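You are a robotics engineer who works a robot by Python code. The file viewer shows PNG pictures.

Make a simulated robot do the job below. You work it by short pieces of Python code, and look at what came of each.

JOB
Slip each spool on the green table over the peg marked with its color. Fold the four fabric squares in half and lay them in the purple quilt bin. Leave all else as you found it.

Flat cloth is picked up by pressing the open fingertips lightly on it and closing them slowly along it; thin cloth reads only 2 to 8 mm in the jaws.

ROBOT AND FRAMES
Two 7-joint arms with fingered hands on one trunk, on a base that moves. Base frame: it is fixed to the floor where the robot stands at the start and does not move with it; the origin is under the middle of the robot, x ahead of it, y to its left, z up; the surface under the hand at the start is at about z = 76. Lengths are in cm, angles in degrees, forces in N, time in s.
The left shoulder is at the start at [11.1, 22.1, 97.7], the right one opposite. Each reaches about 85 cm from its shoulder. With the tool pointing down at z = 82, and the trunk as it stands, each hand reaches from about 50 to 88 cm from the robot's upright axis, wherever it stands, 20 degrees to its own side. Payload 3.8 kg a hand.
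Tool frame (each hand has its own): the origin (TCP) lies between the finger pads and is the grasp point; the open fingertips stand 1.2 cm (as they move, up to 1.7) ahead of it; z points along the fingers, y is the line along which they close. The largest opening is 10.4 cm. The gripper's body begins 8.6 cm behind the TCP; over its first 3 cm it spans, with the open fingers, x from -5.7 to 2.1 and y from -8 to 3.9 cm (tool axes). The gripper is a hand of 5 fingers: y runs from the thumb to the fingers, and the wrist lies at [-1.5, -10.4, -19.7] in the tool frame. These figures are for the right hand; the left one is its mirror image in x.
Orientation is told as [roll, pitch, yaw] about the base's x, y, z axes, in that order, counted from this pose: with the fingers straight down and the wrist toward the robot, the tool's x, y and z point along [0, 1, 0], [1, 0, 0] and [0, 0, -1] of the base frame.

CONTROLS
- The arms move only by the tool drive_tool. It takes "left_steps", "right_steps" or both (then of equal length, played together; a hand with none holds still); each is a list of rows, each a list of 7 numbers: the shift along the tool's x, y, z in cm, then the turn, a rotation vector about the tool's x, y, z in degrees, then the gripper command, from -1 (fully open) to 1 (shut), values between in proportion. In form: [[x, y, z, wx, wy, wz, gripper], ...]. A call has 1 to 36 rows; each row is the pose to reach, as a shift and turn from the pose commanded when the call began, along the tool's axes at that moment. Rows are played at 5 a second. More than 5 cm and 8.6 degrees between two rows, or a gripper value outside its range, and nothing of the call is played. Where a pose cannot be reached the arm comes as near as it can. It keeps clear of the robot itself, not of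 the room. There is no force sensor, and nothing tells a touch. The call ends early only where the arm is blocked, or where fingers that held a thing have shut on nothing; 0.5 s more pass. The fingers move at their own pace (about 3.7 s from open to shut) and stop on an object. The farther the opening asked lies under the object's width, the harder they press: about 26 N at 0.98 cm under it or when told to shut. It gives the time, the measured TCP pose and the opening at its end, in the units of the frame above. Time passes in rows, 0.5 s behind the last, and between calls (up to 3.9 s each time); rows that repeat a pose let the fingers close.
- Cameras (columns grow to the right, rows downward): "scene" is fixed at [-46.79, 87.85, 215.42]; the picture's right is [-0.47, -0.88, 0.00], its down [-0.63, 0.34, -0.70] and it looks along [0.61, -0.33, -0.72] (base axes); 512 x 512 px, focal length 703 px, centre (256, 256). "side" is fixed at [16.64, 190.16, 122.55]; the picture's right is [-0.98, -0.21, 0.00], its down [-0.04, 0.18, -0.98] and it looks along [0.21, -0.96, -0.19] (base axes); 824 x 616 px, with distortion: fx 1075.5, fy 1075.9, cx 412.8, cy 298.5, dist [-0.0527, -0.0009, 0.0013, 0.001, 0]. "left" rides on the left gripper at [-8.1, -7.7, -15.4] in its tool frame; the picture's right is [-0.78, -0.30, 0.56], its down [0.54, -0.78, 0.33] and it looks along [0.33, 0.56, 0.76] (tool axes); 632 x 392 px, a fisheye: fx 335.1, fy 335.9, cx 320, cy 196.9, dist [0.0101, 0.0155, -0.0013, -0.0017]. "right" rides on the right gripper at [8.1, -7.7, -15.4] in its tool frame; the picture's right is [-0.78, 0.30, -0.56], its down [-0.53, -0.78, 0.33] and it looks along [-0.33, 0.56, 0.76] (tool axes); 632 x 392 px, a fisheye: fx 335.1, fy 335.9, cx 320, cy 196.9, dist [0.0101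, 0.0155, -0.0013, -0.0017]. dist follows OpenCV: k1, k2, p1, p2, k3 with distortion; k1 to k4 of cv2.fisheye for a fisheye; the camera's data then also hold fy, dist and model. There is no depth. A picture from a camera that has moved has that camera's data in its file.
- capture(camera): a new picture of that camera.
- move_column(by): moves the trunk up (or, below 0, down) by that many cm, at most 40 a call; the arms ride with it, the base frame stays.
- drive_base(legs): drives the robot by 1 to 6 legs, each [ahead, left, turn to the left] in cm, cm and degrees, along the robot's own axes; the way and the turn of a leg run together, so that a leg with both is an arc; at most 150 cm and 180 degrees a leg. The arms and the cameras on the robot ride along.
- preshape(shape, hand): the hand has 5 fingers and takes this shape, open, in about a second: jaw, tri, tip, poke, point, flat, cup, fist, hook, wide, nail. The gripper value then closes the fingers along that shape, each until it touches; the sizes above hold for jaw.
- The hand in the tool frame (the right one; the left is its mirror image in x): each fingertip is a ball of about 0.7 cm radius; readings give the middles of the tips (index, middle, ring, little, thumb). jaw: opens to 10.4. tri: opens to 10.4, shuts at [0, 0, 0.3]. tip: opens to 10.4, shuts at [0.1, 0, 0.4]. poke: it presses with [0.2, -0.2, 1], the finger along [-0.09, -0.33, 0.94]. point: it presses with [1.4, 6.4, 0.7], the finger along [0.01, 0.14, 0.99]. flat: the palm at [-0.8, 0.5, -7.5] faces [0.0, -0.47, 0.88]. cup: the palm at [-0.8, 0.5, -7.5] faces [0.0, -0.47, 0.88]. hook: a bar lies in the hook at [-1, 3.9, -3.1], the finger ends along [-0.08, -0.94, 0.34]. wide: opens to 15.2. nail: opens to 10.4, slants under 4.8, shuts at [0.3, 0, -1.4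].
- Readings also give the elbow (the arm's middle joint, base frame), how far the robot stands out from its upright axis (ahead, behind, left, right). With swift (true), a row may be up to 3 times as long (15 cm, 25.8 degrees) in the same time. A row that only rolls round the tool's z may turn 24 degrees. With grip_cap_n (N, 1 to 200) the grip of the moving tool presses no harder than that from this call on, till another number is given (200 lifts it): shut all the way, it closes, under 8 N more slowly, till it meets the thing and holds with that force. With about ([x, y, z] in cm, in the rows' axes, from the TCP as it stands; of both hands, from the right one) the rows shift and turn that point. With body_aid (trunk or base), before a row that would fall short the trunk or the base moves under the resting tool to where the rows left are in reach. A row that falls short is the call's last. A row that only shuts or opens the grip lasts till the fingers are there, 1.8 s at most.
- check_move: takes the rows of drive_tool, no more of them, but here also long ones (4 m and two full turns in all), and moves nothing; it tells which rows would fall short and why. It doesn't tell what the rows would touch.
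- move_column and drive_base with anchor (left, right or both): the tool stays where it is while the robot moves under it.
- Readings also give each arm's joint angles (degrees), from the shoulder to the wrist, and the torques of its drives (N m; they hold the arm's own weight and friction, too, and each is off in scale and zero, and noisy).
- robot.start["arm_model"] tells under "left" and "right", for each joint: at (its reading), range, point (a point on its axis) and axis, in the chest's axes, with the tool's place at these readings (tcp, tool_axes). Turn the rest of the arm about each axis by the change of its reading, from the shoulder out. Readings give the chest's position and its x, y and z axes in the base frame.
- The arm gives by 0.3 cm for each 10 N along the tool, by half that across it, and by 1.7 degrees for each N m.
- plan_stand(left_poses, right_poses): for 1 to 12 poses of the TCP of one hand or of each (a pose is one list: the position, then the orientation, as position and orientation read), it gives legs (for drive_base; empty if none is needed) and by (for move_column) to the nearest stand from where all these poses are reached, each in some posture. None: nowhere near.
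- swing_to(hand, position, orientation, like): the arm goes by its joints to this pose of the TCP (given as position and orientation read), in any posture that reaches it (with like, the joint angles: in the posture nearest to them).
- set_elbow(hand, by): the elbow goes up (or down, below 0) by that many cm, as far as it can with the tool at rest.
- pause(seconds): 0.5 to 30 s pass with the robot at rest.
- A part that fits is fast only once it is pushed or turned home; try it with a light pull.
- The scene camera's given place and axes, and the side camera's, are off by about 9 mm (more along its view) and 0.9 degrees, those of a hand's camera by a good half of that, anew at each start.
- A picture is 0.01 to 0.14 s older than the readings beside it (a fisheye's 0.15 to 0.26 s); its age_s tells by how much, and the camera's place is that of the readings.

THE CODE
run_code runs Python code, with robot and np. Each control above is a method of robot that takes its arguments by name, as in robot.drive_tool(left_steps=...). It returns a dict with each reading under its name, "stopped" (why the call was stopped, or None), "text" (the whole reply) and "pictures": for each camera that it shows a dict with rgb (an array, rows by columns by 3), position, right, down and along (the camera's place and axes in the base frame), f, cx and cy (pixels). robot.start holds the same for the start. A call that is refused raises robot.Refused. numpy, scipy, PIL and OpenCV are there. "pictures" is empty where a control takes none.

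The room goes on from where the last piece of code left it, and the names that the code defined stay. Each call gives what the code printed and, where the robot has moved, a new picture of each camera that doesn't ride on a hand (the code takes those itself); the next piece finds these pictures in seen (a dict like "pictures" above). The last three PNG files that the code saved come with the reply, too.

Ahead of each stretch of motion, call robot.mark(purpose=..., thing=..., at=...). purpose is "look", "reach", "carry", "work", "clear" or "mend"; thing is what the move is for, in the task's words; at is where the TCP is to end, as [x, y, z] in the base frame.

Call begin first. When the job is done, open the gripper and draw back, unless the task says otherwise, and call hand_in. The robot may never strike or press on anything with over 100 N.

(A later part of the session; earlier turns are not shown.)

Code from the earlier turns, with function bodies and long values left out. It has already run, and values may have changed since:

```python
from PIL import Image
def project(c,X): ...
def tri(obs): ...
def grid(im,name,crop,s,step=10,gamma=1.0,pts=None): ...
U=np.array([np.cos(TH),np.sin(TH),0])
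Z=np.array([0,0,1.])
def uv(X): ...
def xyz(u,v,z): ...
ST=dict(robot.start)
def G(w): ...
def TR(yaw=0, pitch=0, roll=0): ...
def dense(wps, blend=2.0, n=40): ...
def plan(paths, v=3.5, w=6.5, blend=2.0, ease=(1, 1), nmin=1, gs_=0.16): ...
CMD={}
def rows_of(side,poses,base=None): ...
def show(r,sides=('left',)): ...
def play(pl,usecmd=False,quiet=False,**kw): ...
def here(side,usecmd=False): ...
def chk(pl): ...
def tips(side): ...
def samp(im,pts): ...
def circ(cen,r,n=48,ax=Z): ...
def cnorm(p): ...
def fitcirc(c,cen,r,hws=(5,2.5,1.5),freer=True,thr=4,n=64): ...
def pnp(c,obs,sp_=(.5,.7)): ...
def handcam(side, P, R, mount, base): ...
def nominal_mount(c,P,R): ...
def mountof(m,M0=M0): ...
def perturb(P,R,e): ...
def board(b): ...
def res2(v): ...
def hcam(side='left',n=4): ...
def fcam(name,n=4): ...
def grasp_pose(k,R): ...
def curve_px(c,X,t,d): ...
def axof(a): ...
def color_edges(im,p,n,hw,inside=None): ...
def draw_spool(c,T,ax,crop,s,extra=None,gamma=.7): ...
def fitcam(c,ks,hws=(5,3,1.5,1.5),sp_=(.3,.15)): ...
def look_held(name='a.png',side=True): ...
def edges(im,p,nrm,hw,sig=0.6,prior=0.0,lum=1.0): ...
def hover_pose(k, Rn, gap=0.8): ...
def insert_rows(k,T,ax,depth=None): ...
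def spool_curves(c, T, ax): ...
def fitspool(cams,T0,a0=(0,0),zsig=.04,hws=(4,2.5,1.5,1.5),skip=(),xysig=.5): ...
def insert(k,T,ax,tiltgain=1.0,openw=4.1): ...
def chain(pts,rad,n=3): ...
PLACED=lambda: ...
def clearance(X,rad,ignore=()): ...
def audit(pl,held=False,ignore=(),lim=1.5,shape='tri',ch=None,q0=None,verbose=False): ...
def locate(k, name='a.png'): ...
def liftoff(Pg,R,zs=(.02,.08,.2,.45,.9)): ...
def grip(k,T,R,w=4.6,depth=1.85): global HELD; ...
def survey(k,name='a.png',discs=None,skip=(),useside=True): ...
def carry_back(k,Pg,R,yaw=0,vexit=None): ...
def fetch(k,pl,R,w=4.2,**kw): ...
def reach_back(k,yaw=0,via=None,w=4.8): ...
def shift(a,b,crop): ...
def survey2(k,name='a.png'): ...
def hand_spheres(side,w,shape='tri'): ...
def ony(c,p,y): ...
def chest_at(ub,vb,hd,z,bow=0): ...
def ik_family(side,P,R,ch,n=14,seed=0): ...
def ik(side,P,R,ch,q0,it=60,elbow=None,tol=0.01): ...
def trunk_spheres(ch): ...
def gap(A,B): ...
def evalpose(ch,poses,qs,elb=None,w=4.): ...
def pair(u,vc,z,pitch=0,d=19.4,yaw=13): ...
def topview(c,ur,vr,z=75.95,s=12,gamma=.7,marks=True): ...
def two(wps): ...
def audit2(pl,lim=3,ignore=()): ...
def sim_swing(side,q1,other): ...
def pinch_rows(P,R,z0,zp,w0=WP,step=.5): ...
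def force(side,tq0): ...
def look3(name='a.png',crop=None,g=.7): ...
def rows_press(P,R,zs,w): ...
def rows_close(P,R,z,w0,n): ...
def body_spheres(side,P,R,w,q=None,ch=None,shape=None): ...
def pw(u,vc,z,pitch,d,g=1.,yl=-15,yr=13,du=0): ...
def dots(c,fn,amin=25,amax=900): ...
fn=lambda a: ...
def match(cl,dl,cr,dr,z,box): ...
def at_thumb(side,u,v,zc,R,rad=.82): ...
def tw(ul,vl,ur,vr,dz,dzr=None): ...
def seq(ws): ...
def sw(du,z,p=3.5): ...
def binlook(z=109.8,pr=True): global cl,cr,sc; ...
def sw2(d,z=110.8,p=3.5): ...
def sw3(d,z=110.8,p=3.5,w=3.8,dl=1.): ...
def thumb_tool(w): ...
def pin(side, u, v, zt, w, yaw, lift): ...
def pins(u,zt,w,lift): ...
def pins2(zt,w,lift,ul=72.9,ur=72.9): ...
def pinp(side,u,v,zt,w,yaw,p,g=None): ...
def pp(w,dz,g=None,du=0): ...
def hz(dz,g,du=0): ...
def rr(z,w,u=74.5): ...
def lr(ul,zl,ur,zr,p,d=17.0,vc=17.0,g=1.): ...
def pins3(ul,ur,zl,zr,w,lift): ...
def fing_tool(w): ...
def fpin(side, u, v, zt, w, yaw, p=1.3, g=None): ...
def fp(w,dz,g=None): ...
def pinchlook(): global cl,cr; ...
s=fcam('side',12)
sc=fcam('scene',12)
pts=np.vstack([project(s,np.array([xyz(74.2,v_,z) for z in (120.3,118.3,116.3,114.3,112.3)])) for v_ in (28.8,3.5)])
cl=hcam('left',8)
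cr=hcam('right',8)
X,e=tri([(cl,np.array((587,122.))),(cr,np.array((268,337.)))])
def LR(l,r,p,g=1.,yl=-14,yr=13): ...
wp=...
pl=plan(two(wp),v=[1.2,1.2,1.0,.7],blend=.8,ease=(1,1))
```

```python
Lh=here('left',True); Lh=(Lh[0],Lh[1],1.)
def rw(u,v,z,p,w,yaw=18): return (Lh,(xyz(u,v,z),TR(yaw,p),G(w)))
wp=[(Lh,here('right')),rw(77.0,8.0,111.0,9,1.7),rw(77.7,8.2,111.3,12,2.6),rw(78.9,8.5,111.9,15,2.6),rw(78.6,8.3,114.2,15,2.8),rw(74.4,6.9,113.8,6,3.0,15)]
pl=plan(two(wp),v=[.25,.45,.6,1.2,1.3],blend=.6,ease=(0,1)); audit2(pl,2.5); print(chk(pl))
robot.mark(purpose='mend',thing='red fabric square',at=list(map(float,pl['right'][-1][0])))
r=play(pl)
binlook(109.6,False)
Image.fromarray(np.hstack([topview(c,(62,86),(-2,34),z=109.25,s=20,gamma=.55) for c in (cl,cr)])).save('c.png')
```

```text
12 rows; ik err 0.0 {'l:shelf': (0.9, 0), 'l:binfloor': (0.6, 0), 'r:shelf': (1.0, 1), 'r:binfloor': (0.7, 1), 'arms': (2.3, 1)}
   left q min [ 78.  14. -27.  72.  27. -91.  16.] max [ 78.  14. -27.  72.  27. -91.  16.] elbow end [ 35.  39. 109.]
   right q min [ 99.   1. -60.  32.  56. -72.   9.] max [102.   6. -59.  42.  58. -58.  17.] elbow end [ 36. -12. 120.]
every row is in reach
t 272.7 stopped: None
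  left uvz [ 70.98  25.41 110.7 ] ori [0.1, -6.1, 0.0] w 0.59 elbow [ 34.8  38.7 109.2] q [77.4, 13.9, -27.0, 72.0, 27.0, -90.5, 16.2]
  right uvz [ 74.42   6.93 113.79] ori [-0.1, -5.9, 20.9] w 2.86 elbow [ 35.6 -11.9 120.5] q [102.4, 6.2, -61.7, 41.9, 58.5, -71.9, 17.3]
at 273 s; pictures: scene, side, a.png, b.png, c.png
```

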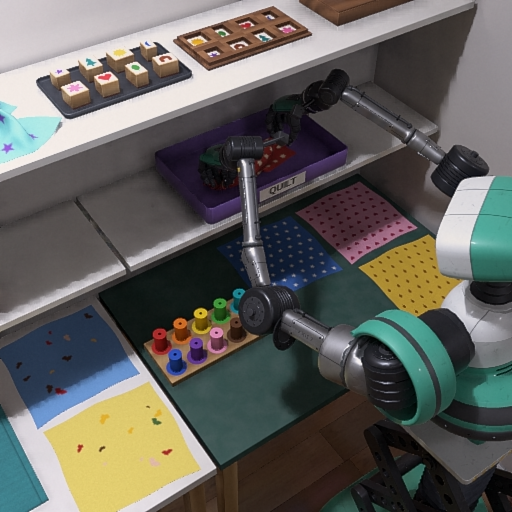

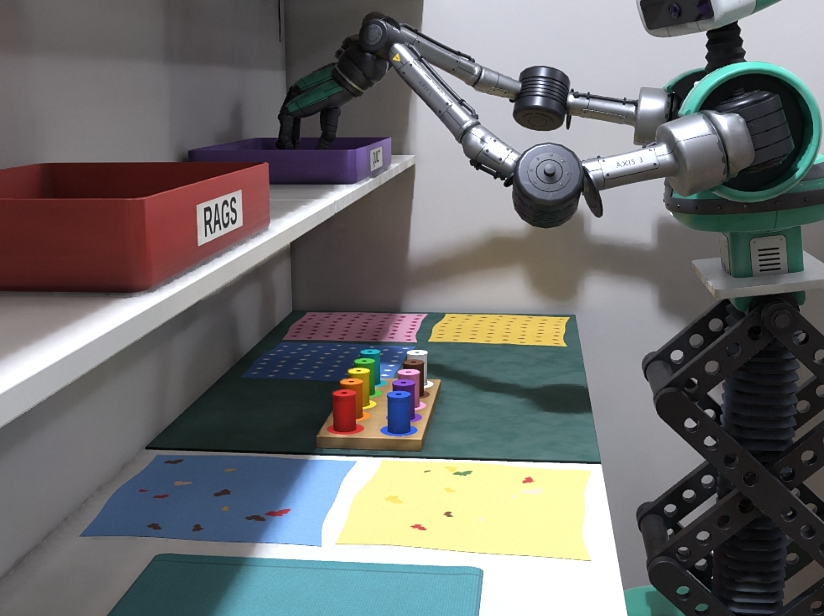

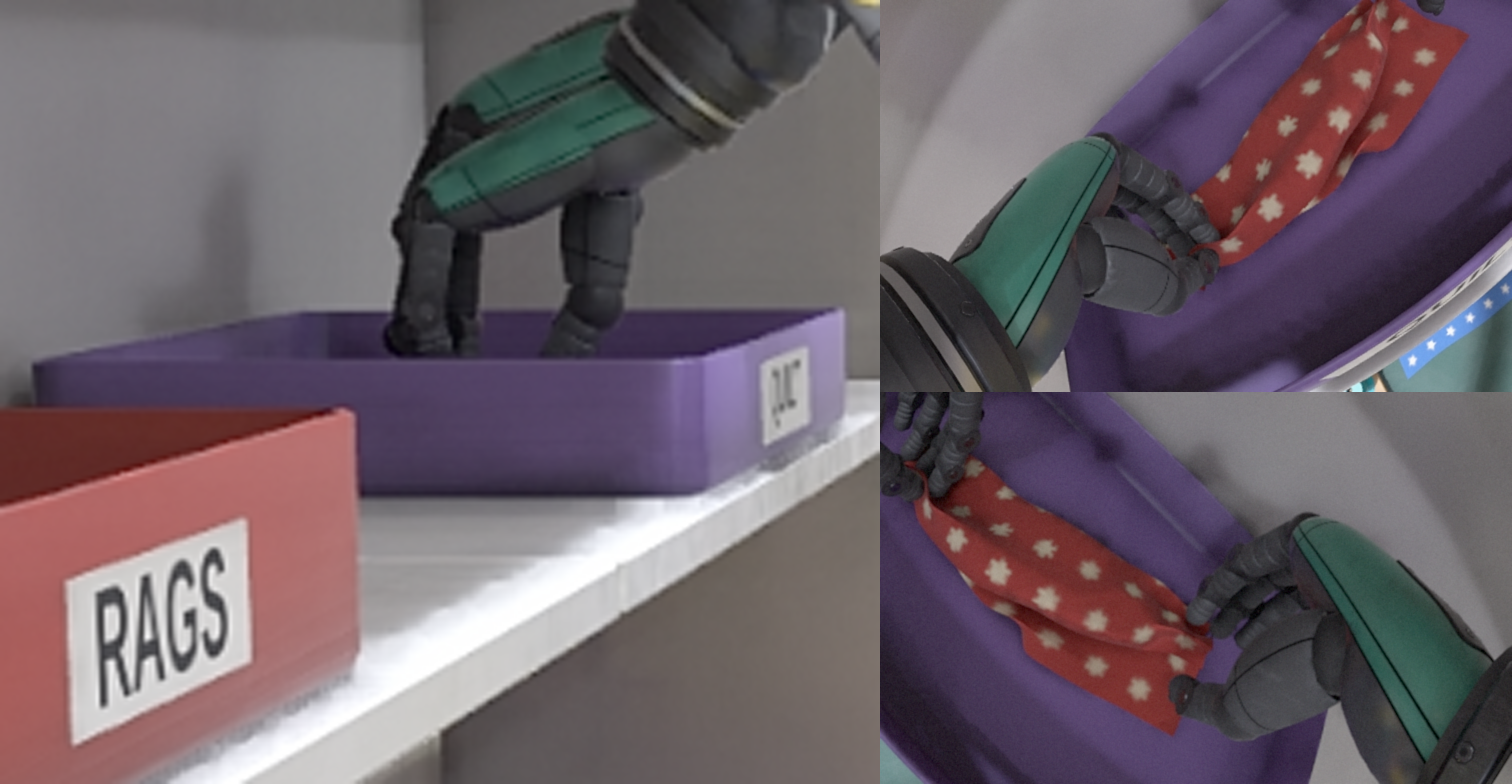

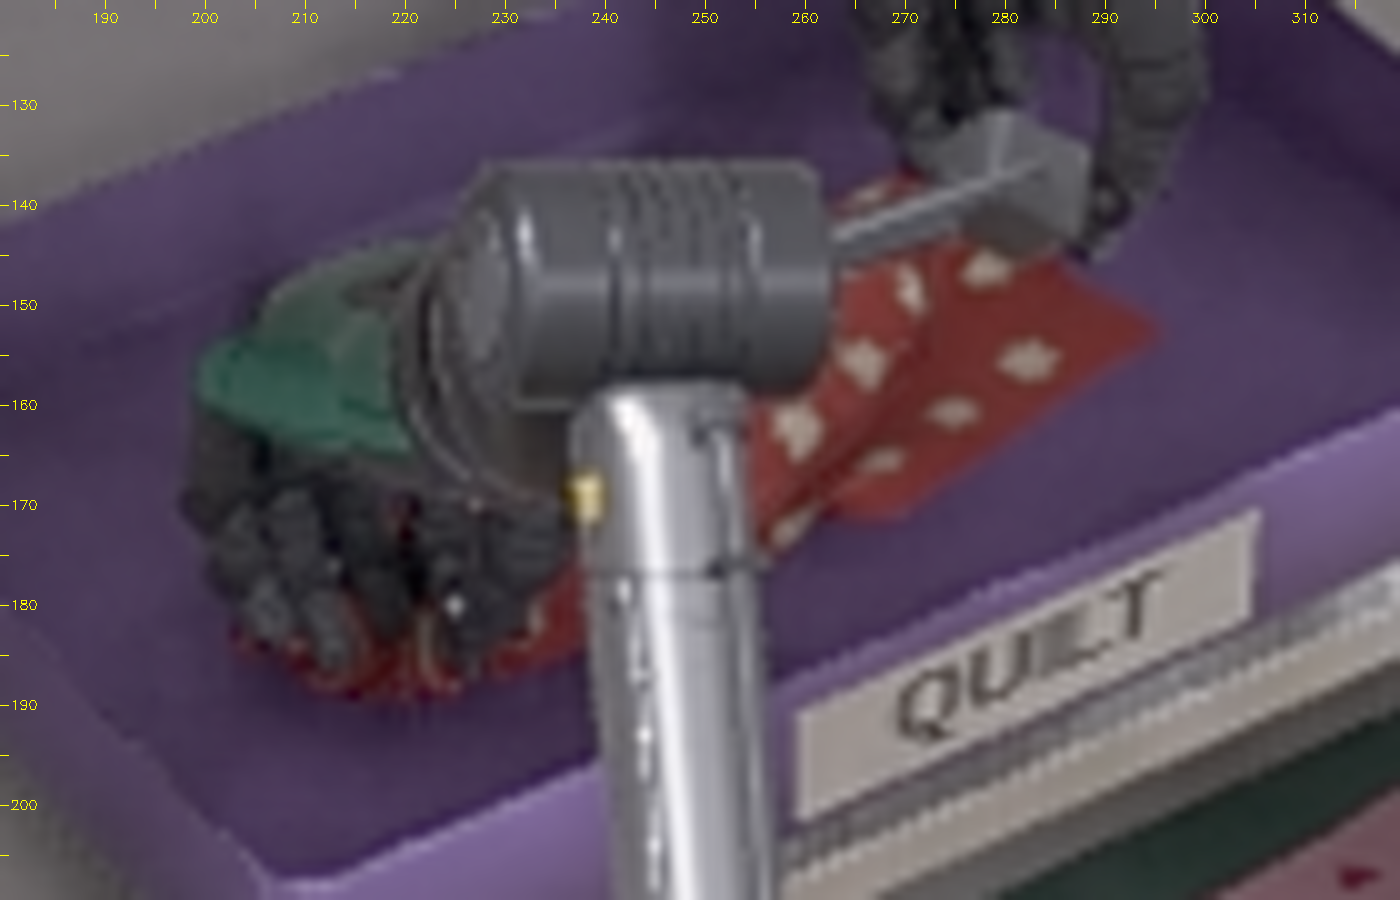

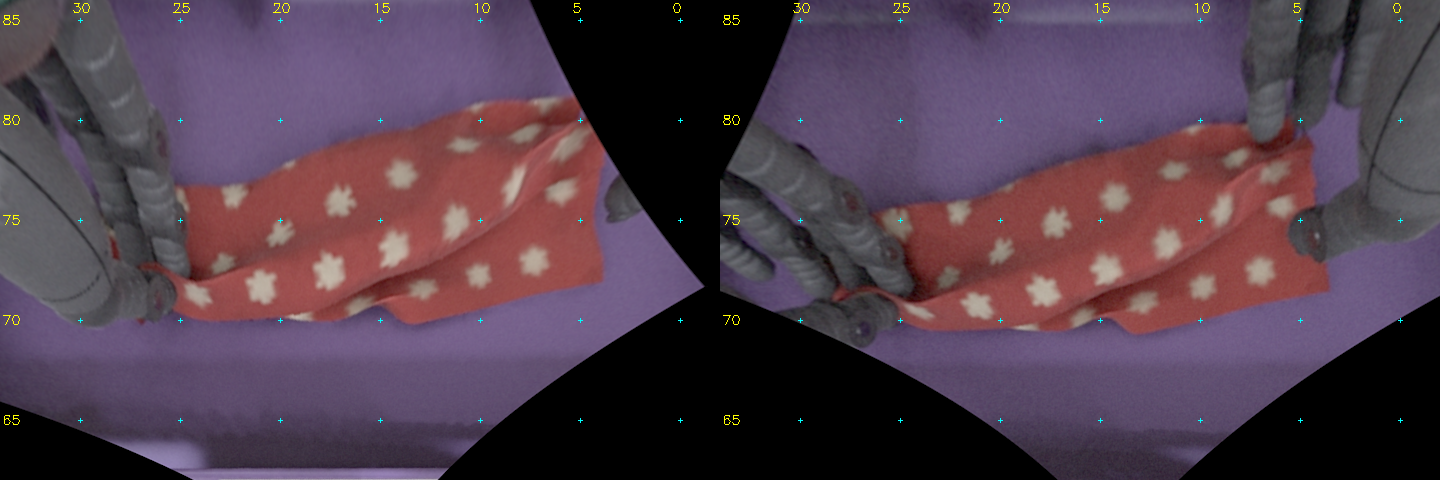

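```python
cl=hcam('left',8); cr=hcam('right',8)
Image.fromarray(np.hstack([grid(cl['rgb'],None,(440,0,600,160),5,gamma=.55,step=10),grid(cr['rgb'],None,(190,190,350,350),5,gamma=.55,step=10)])).save('a.png')
M=match(cl,dots(cl,fn,10),cr,dots(cr,fn,10),110.0,(66,82,0,14))
for m in M: print(m.round(2))
```

```text
[ 75.58   6.24 109.8    4.  ]
[ 74.63   9.3  111.04   4.7 ]
[ 72.72   7.12 109.18   4.6 ]
[ 73.19  11.79 110.81   4.7 ]
[ 71.81  10.03 109.44   4.8 ]
[ 70.62  12.91 109.97   4.8 ]
at 273 s; pictures: a.png
```

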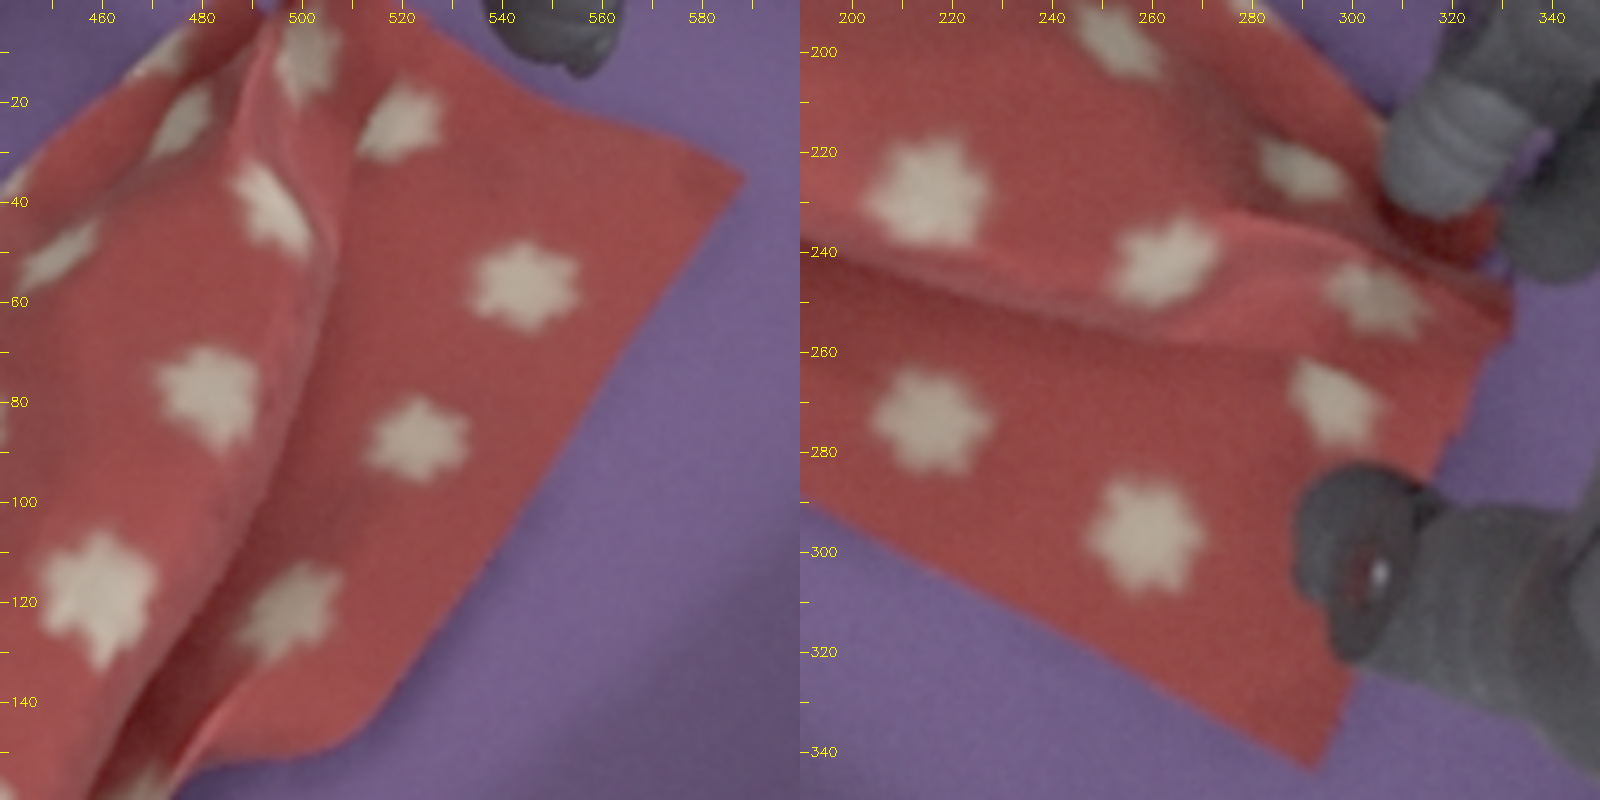

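```python
def rt(zt,w,p): return (Lh,pinp('right',71.5,5.5,zt,w,15,p))
a=plan(two([(Lh,here('right')),rt(111.6,1.6,4),rt(110.4,1.5,4)]),v=[.7,.6],blend=.4,ease=(1,0))
b=seq([rt(110.0,1.5,4),rt(109.82,1.5,4),rt(109.8,1.95,3.8),rt(109.8,2.4,3.4),rt(109.8,2.85,3.0),rt(109.8,3.2,2.2),rt(109.8,3.2,1.2)])
audit2({k:a[k]+b[k] for k in a},2.5); print(chk({k:a[k]+b[k] for k in a}))
r=play(a,quiet=True); tq1={s:np.array(ST[s+'_joint torques']) for s in ('left','right')}
r=play(b,usecmd=True)
for s in ('right',): print(s,uv(tips(s))[[0,1,4]].round(2).tolist(),force(s,tq1))
cl=hcam('left',5); cr=hcam('right',5)
Image.fromarray(np.hstack([grid(cl['rgb'],None,(440,0,600,160),5,gamma=.55,step=10),grid(cr['rgb'],None,(210,180,370,340),5,gamma=.55,step=10)])).save('a.png')
```

```text
14 rows; ik err 0.0 {'l:shelf': (0.9, 0), 'l:binfloor': (0.6, 0), 'r:shelf': (0.3, 9), 'r:binfloor': (0.0, 9), 'arms': (2.3, 10)}
   left q min [ 78.  14. -27.  72.  27. -90.  16.] max [ 78.  14. -27.  72.  27. -90.  16.] elbow end [ 35.  39. 109.]
   right q min [ 97.   6. -63.  41.  58. -74.  16.] max [102.  12. -62.  52.  60. -72.  21.] elbow end [ 36. -12. 119.]
every row is in reach
t 276.4 stopped: None
  left uvz [ 71.    25.42 110.8 ] ori [0.1, -6.1, 0.0] w 0.59 elbow [ 34.8  38.6 109.2] q [77.6, 13.8, -27.0, 71.9, 27.0, -90.6, 16.1]
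  right uvz [ 73.75   6.16 110.33] ori [0.0, -1.0, 21.1] w 3.44 elbow [ 35.7 -11.8 119.3] q [100.1, 6.1, -61.6, 40.7, 59.2, -74.0, 15.6]
right [[75.88, 7.32, 109.93], [76.26, 5.72, 109.97], [71.25, 5.47, 109.94]] [ 2.  -0.1  3.9]
at 276 s; pictures: scene, side, a.png
```

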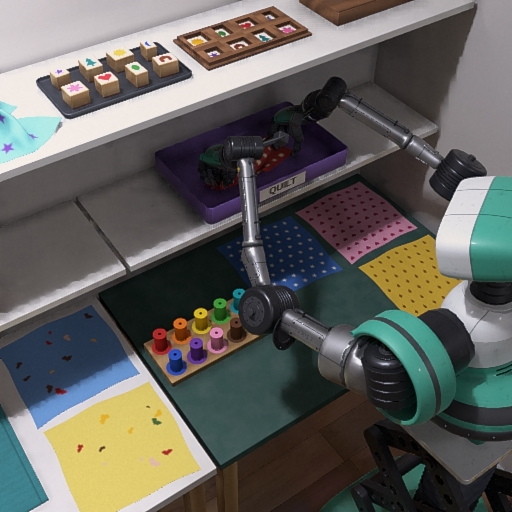

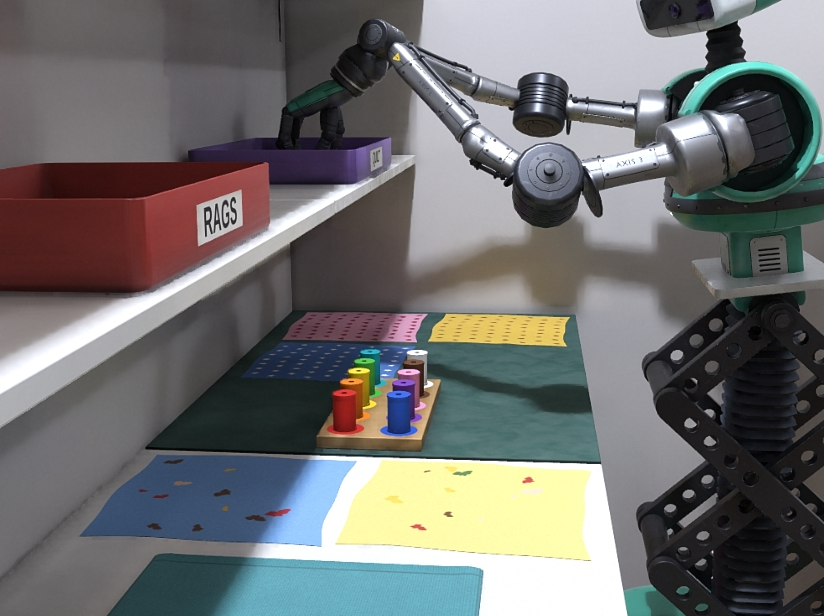

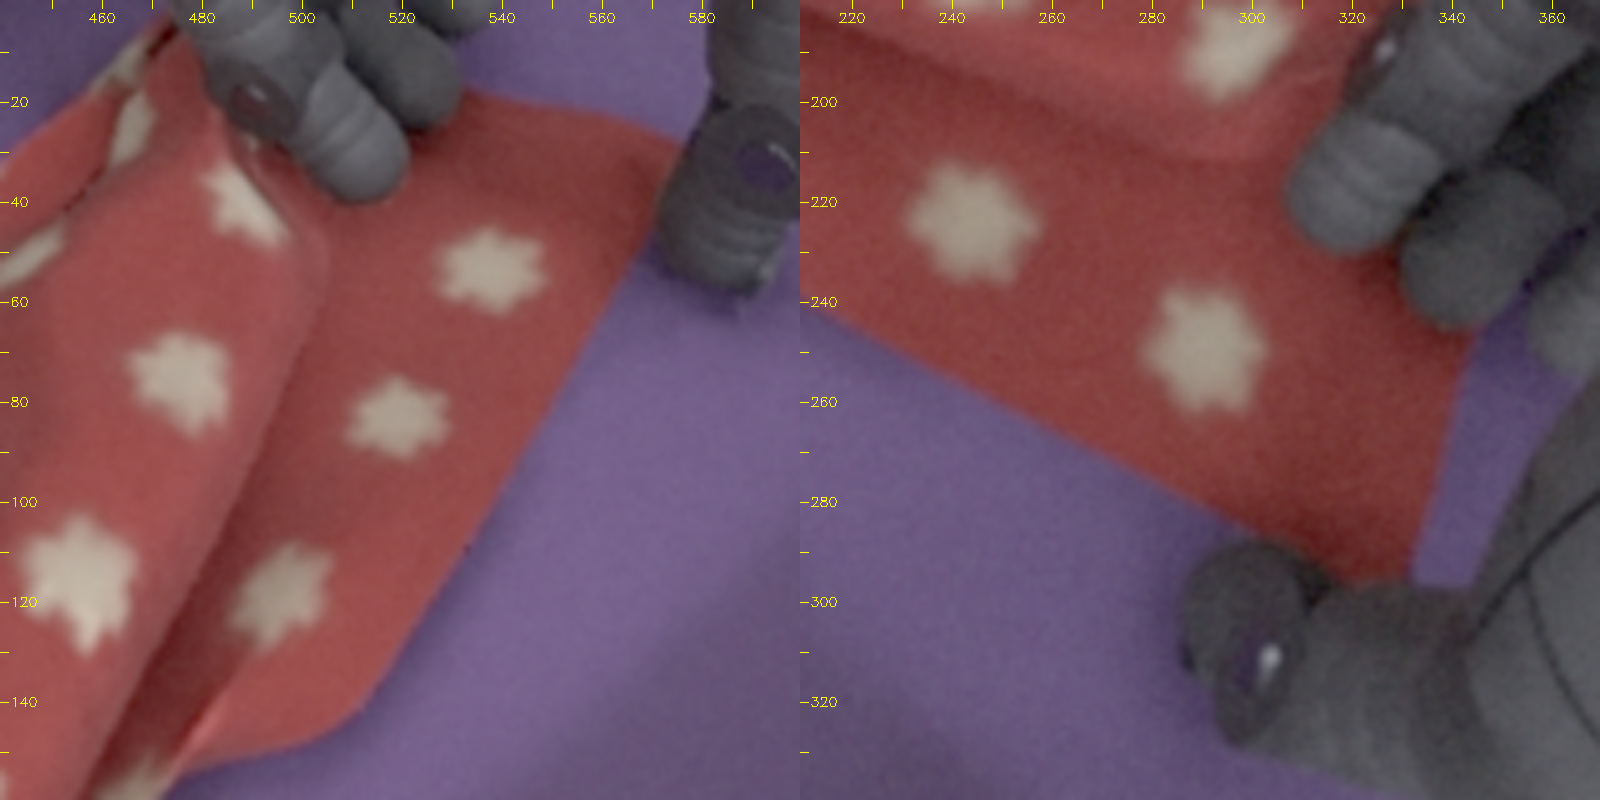

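```python
f0=uv(CMD['right'][0]+CMD['right'][1]@fing_tool(3.2)); print(f0)
def rf(w,dz,g=None): return (Lh,fpin('right',f0[0],f0[1],109.84+dz,w,15,1.2,g))
r=play(seq([rf(2.85,0),rf(2.45,0),rf(2.05,0),rf(1.65,.03),rf(1.3,.08)]),usecmd=True)
for s in ('right',): print(s,uv(tips(s))[[0,1,4]].round(2).tolist(),force(s,tq1))
cl=hcam('left',5); cr=hcam('right',5)
Image.fromarray(np.hstack([grid(cl['rgb'],None,(440,0,600,160),5,gamma=.55,step=10),grid(cr['rgb'],None,(210,180,370,340),5,gamma=.55,step=10)])).save('a.png')
```

```text
[ 76.04067631   6.71667055 109.80844911]
t 277.9 stopped: None
  left uvz [ 71.02  25.42 110.8 ] ori [0.1, -6.1, 0.0] w 0.59 elbow [ 34.8  38.6 109.3] q [77.6, 13.8, -27.0, 71.9, 27.0, -90.6, 16.2]
  right uvz [ 74.71   6.44 110.25] ori [0.0, -1.1, 21.1] w 1.47 elbow [ 35.7 -10.  120.1] q [101.6, 2.5, -61.2, 33.2, 59.4, -72.0, 12.4]
right [[75.58, 7.28, 110.09], [76.09, 5.63, 110.02], [74.31, 6.39, 110.39]] [ 1.3  1.1 -1.1]
at 278 s; pictures: scene, side, a.png
```

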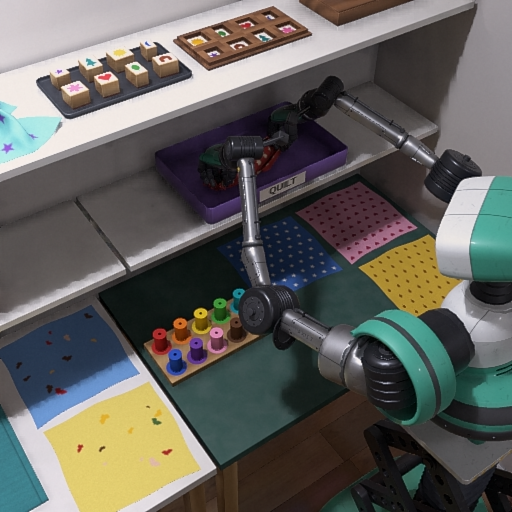

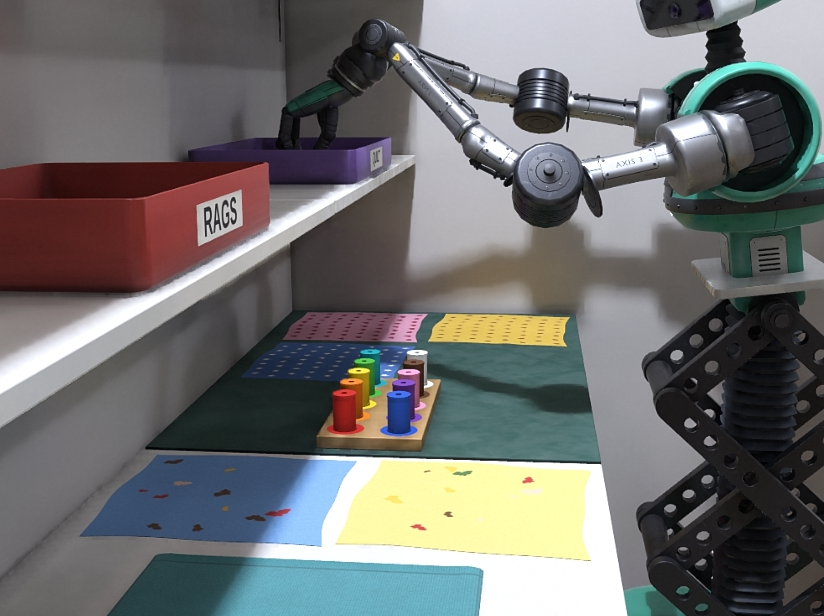

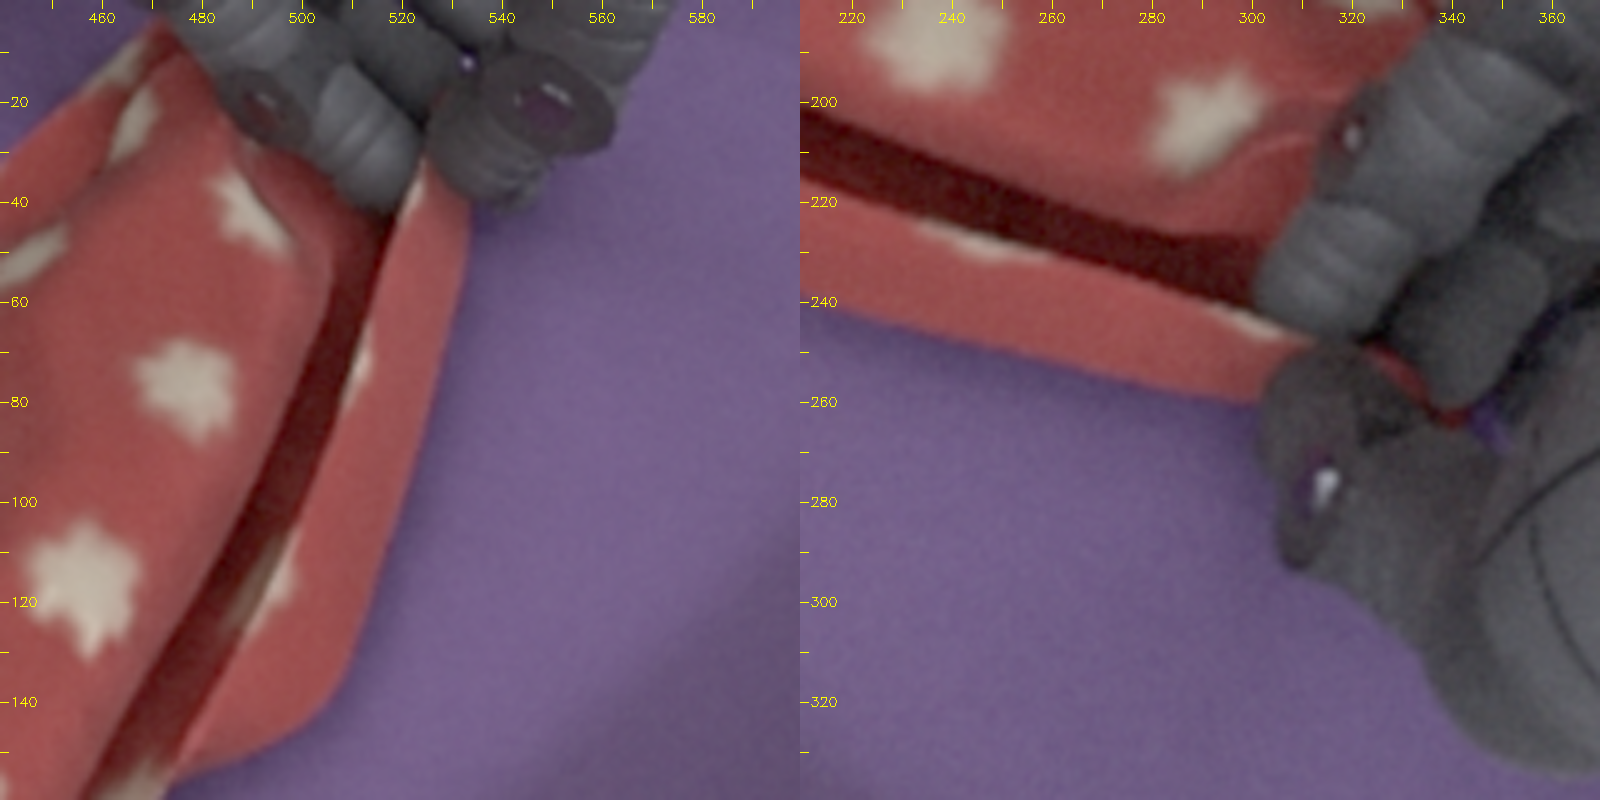

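```python
Rs=(CMD['right'][0]-.05*Z,CMD['right'][1],1.)
a=seq([(Lh,(Rs[0],Rs[1],G(.6))),(Lh,Rs),(Lh,Rs)])
wp=[(Lh,Rs),((Lh[0]+1.2*Z,Lh[1],1.),(Rs[0]+1.8*Z-.3*U,TR(15,2.5),1.)),LR((71.6,25.6,114.5),(73.6,6.4,114.5),8,yl=-9,yr=14)]
b=plan(two(wp),v=[.7,1.1],blend=.6,ease=(1,1))
pl={k:a[k]+b[k] for k in a}; audit2(pl,2.5)
r=play(pl,usecmd=True)
binlook(109.6,False)
```

```text
10 rows; ik err 0.0 {'l:shelf': (0.9, 0), 'l:binfloor': (0.6, 0), 'r:shelf': (0.4, 0), 'r:binfloor': (0.1, 0), 'arms': (2.4, 6)}
   left q min [ 78.  13. -27.  68.  27. -91.  12.] max [ 82.  14. -26.  72.  29. -90.  16.] elbow end [ 35.  38. 112.]
   right q min [101.   3. -61.  34.  56. -73.  13.] max [102.  11. -61.  51.  59. -72.  22.] elbow end [ 36. -14. 120.]
t 280.3 stopped: None
  left uvz [ 71.63  25.69 114.53] ori [0.0, -7.8, -2.6] w 0.59 elbow [ 35.4  38.3 111.6] q [82.4, 13.1, -25.8, 68.0, 28.9, -90.3, 12.2]
  right uvz [ 73.65   6.42 114.5 ] ori [-0.1, -7.7, 20.1] w 0.28 elbow [ 35.6 -13.9 119.6] q [100.7, 10.1, -60.6, 50.1, 56.0, -73.4, 21.2]
at 280 s; pictures: scene, side, a.png, b.png, c.png
```

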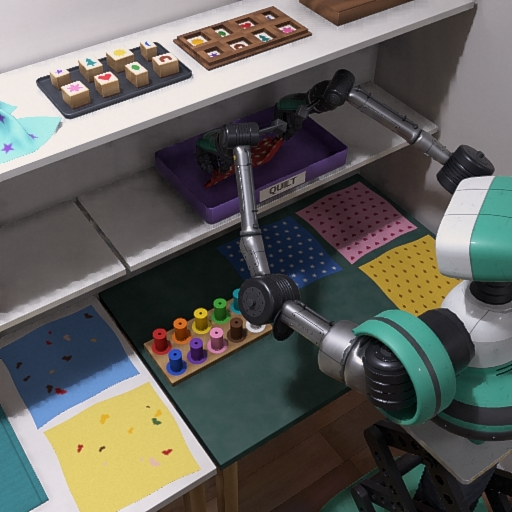

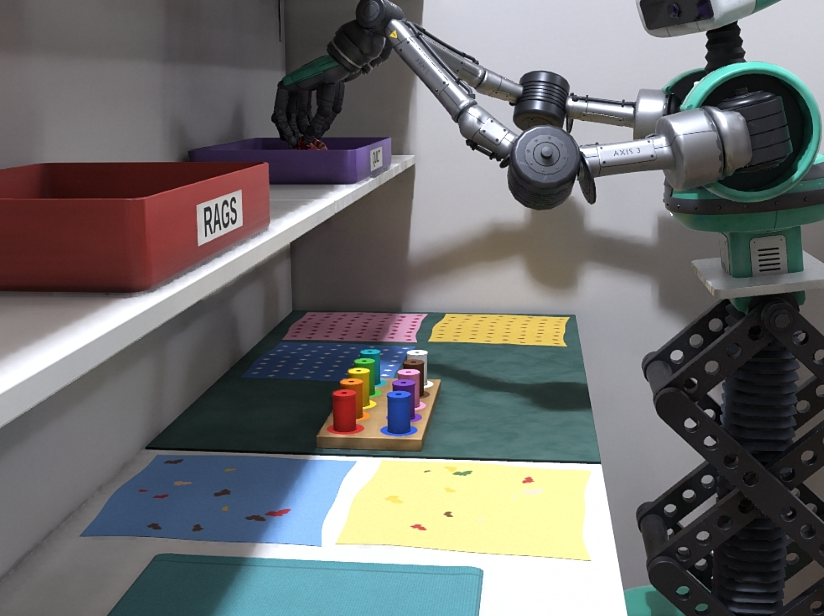

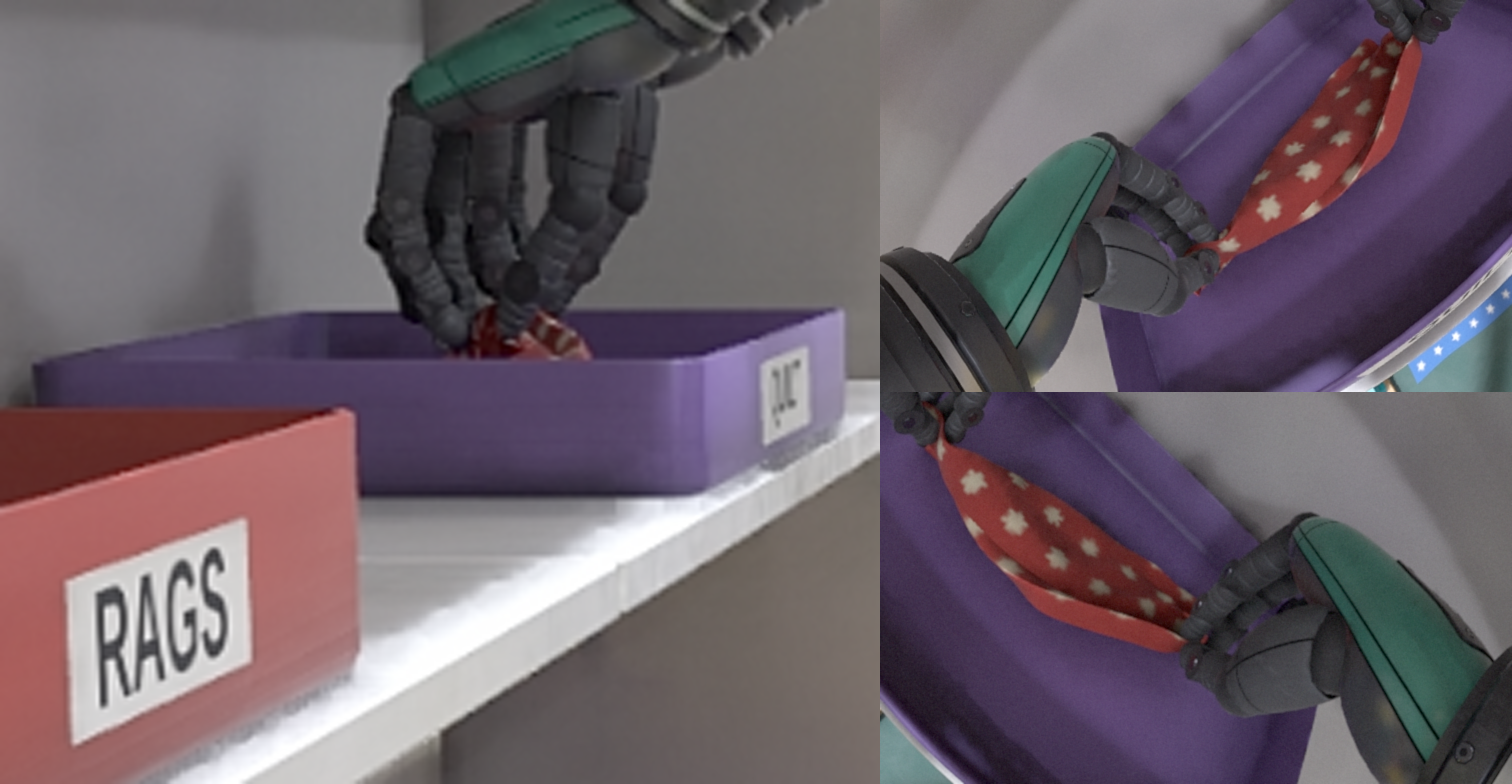

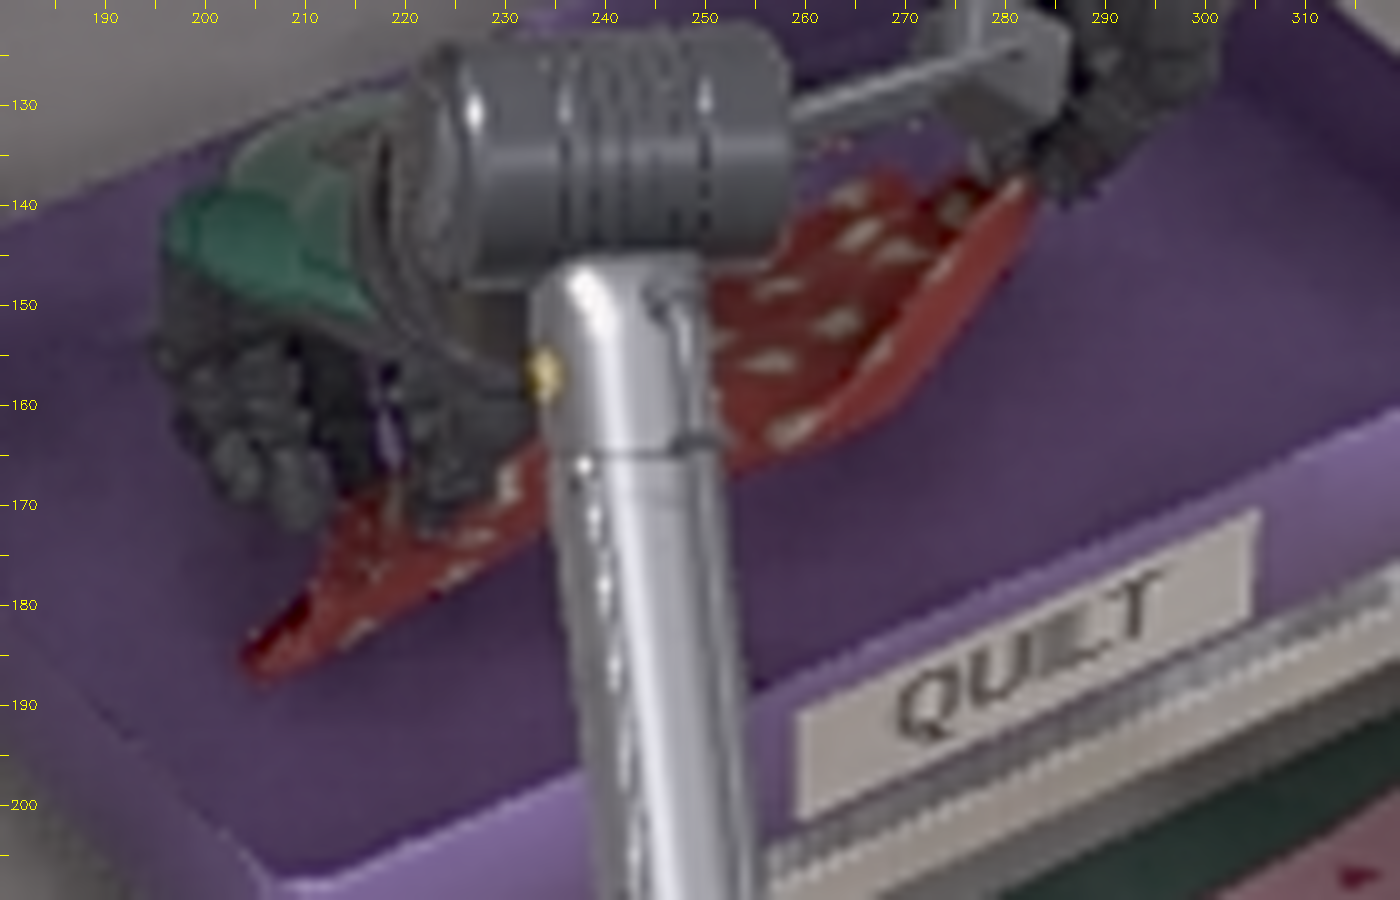

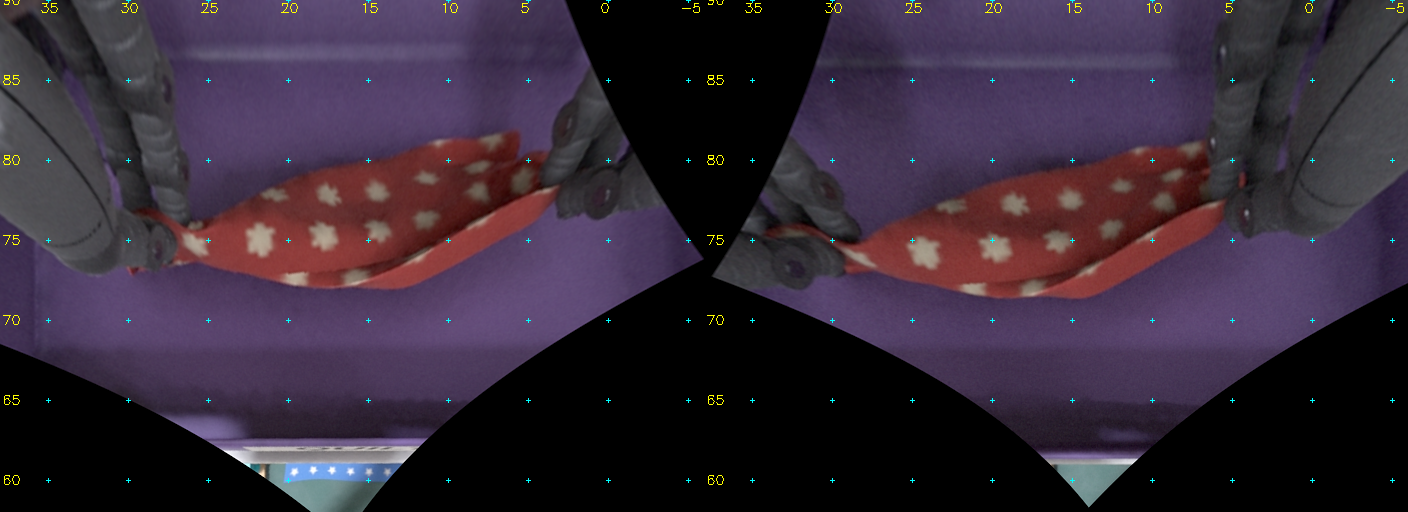

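```python
def hw(u,z,p,vc=16.0,d=20.0,g=1.,yl=-10,yr=11,du=0,dz=0): return ((xyz(u+du/2,vc+d/2,z+dz/2),TR(yl,p),g),(xyz(u-du/2,vc-d/2,z-dz/2),TR(yr,p),g))
wp=[(here('left'),here('right')),hw(74.5,120,24),hw(75,126,42),hw(75,131,58)]
pl=plan(two(wp),v=2.2,blend=1.5,ease=(1,1)); audit2(pl,4); print(chk(pl))
print(ST['right_joint angles'], robot.start['arm_model']['right'].keys() if hasattr(robot.start['arm_model']['right'],'keys') else '')
```

```text
10 rows; ik err 0.0 {'l:upper': (2.9, 9), 'r:upper': (2.9, 9), 'arms': (2.9, 0)}
   left q min [ 74.  13. -25.  69.  17. -88.  11.] max [ 82.  17. -20.  86.  29. -51.  16.] elbow end [ 34.  40. 108.]
   right q min [ 95.  12. -61.  53.  16. -72.  23.] max [100.  25. -59.  81.  55. -47.  54.] elbow end [ 34. -21. 117.]
every row is in reach
[100.7, 10.1, -60.6, 50.1, 56.0, -73.4, 21.2] dict_keys(['at', 'range', 'point', 'axis', 'slides', 'tcp', 'tool_axes'])
at 280 s; pictures: scene, side
```

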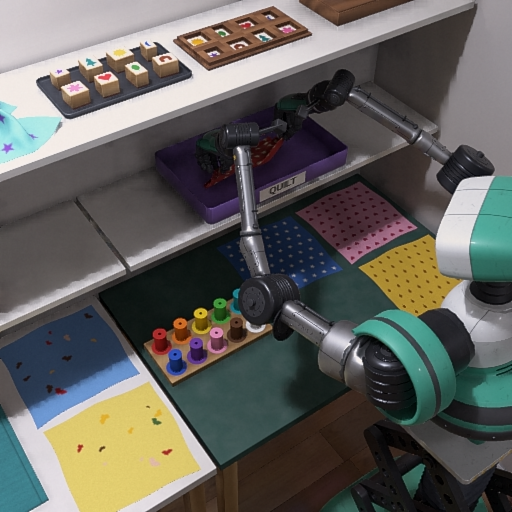

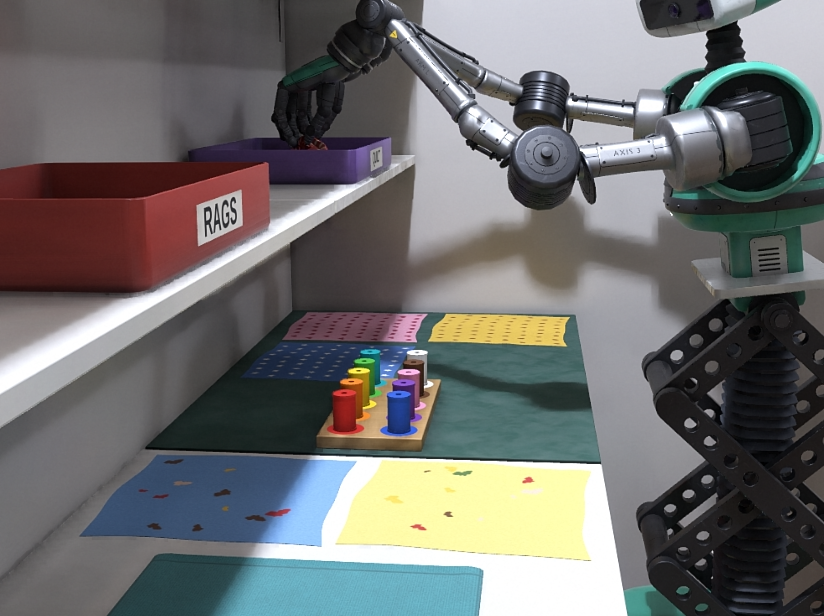

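```python
wp=[(here('left'),here('right')),hw(74.5,120,24),hw(75,126,42),hw(75,130.5,56)]
pl=plan(two(wp),v=2.0,blend=1.5,ease=(1,1))
robot.mark(purpose='mend',thing='red fabric square',at=list(map(float,pl['right'][-1][0])))
r=play(pl)
s,cl,cr=look3('a.png',crop=(200,0,420,196))
sc=fcam('scene',6); grid(sc['rgb'],'b.png',(160,60,340,220),7,gamma=.6,step=5)
```

```text
t 282.8 stopped: None
  left uvz [ 74.99  25.93 130.45] ori [-0.3, -56.0, -4.2] w 0.49 elbow [ 33.9  40.8 108. ] q [74.2, 17.5, -20.2, 86.1, 18.8, -52.6, 15.8]
  right uvz [ 74.98   5.98 130.49] ori [0.4, -55.8, 16.9] w 0.27 elbow [ 33.9 -21.4 117.4] q [96.2, 25.1, -60.2, 81.1, 18.8, -48.0, 53.0]
at 283 s; pictures: scene, side, a.png, b.png
```

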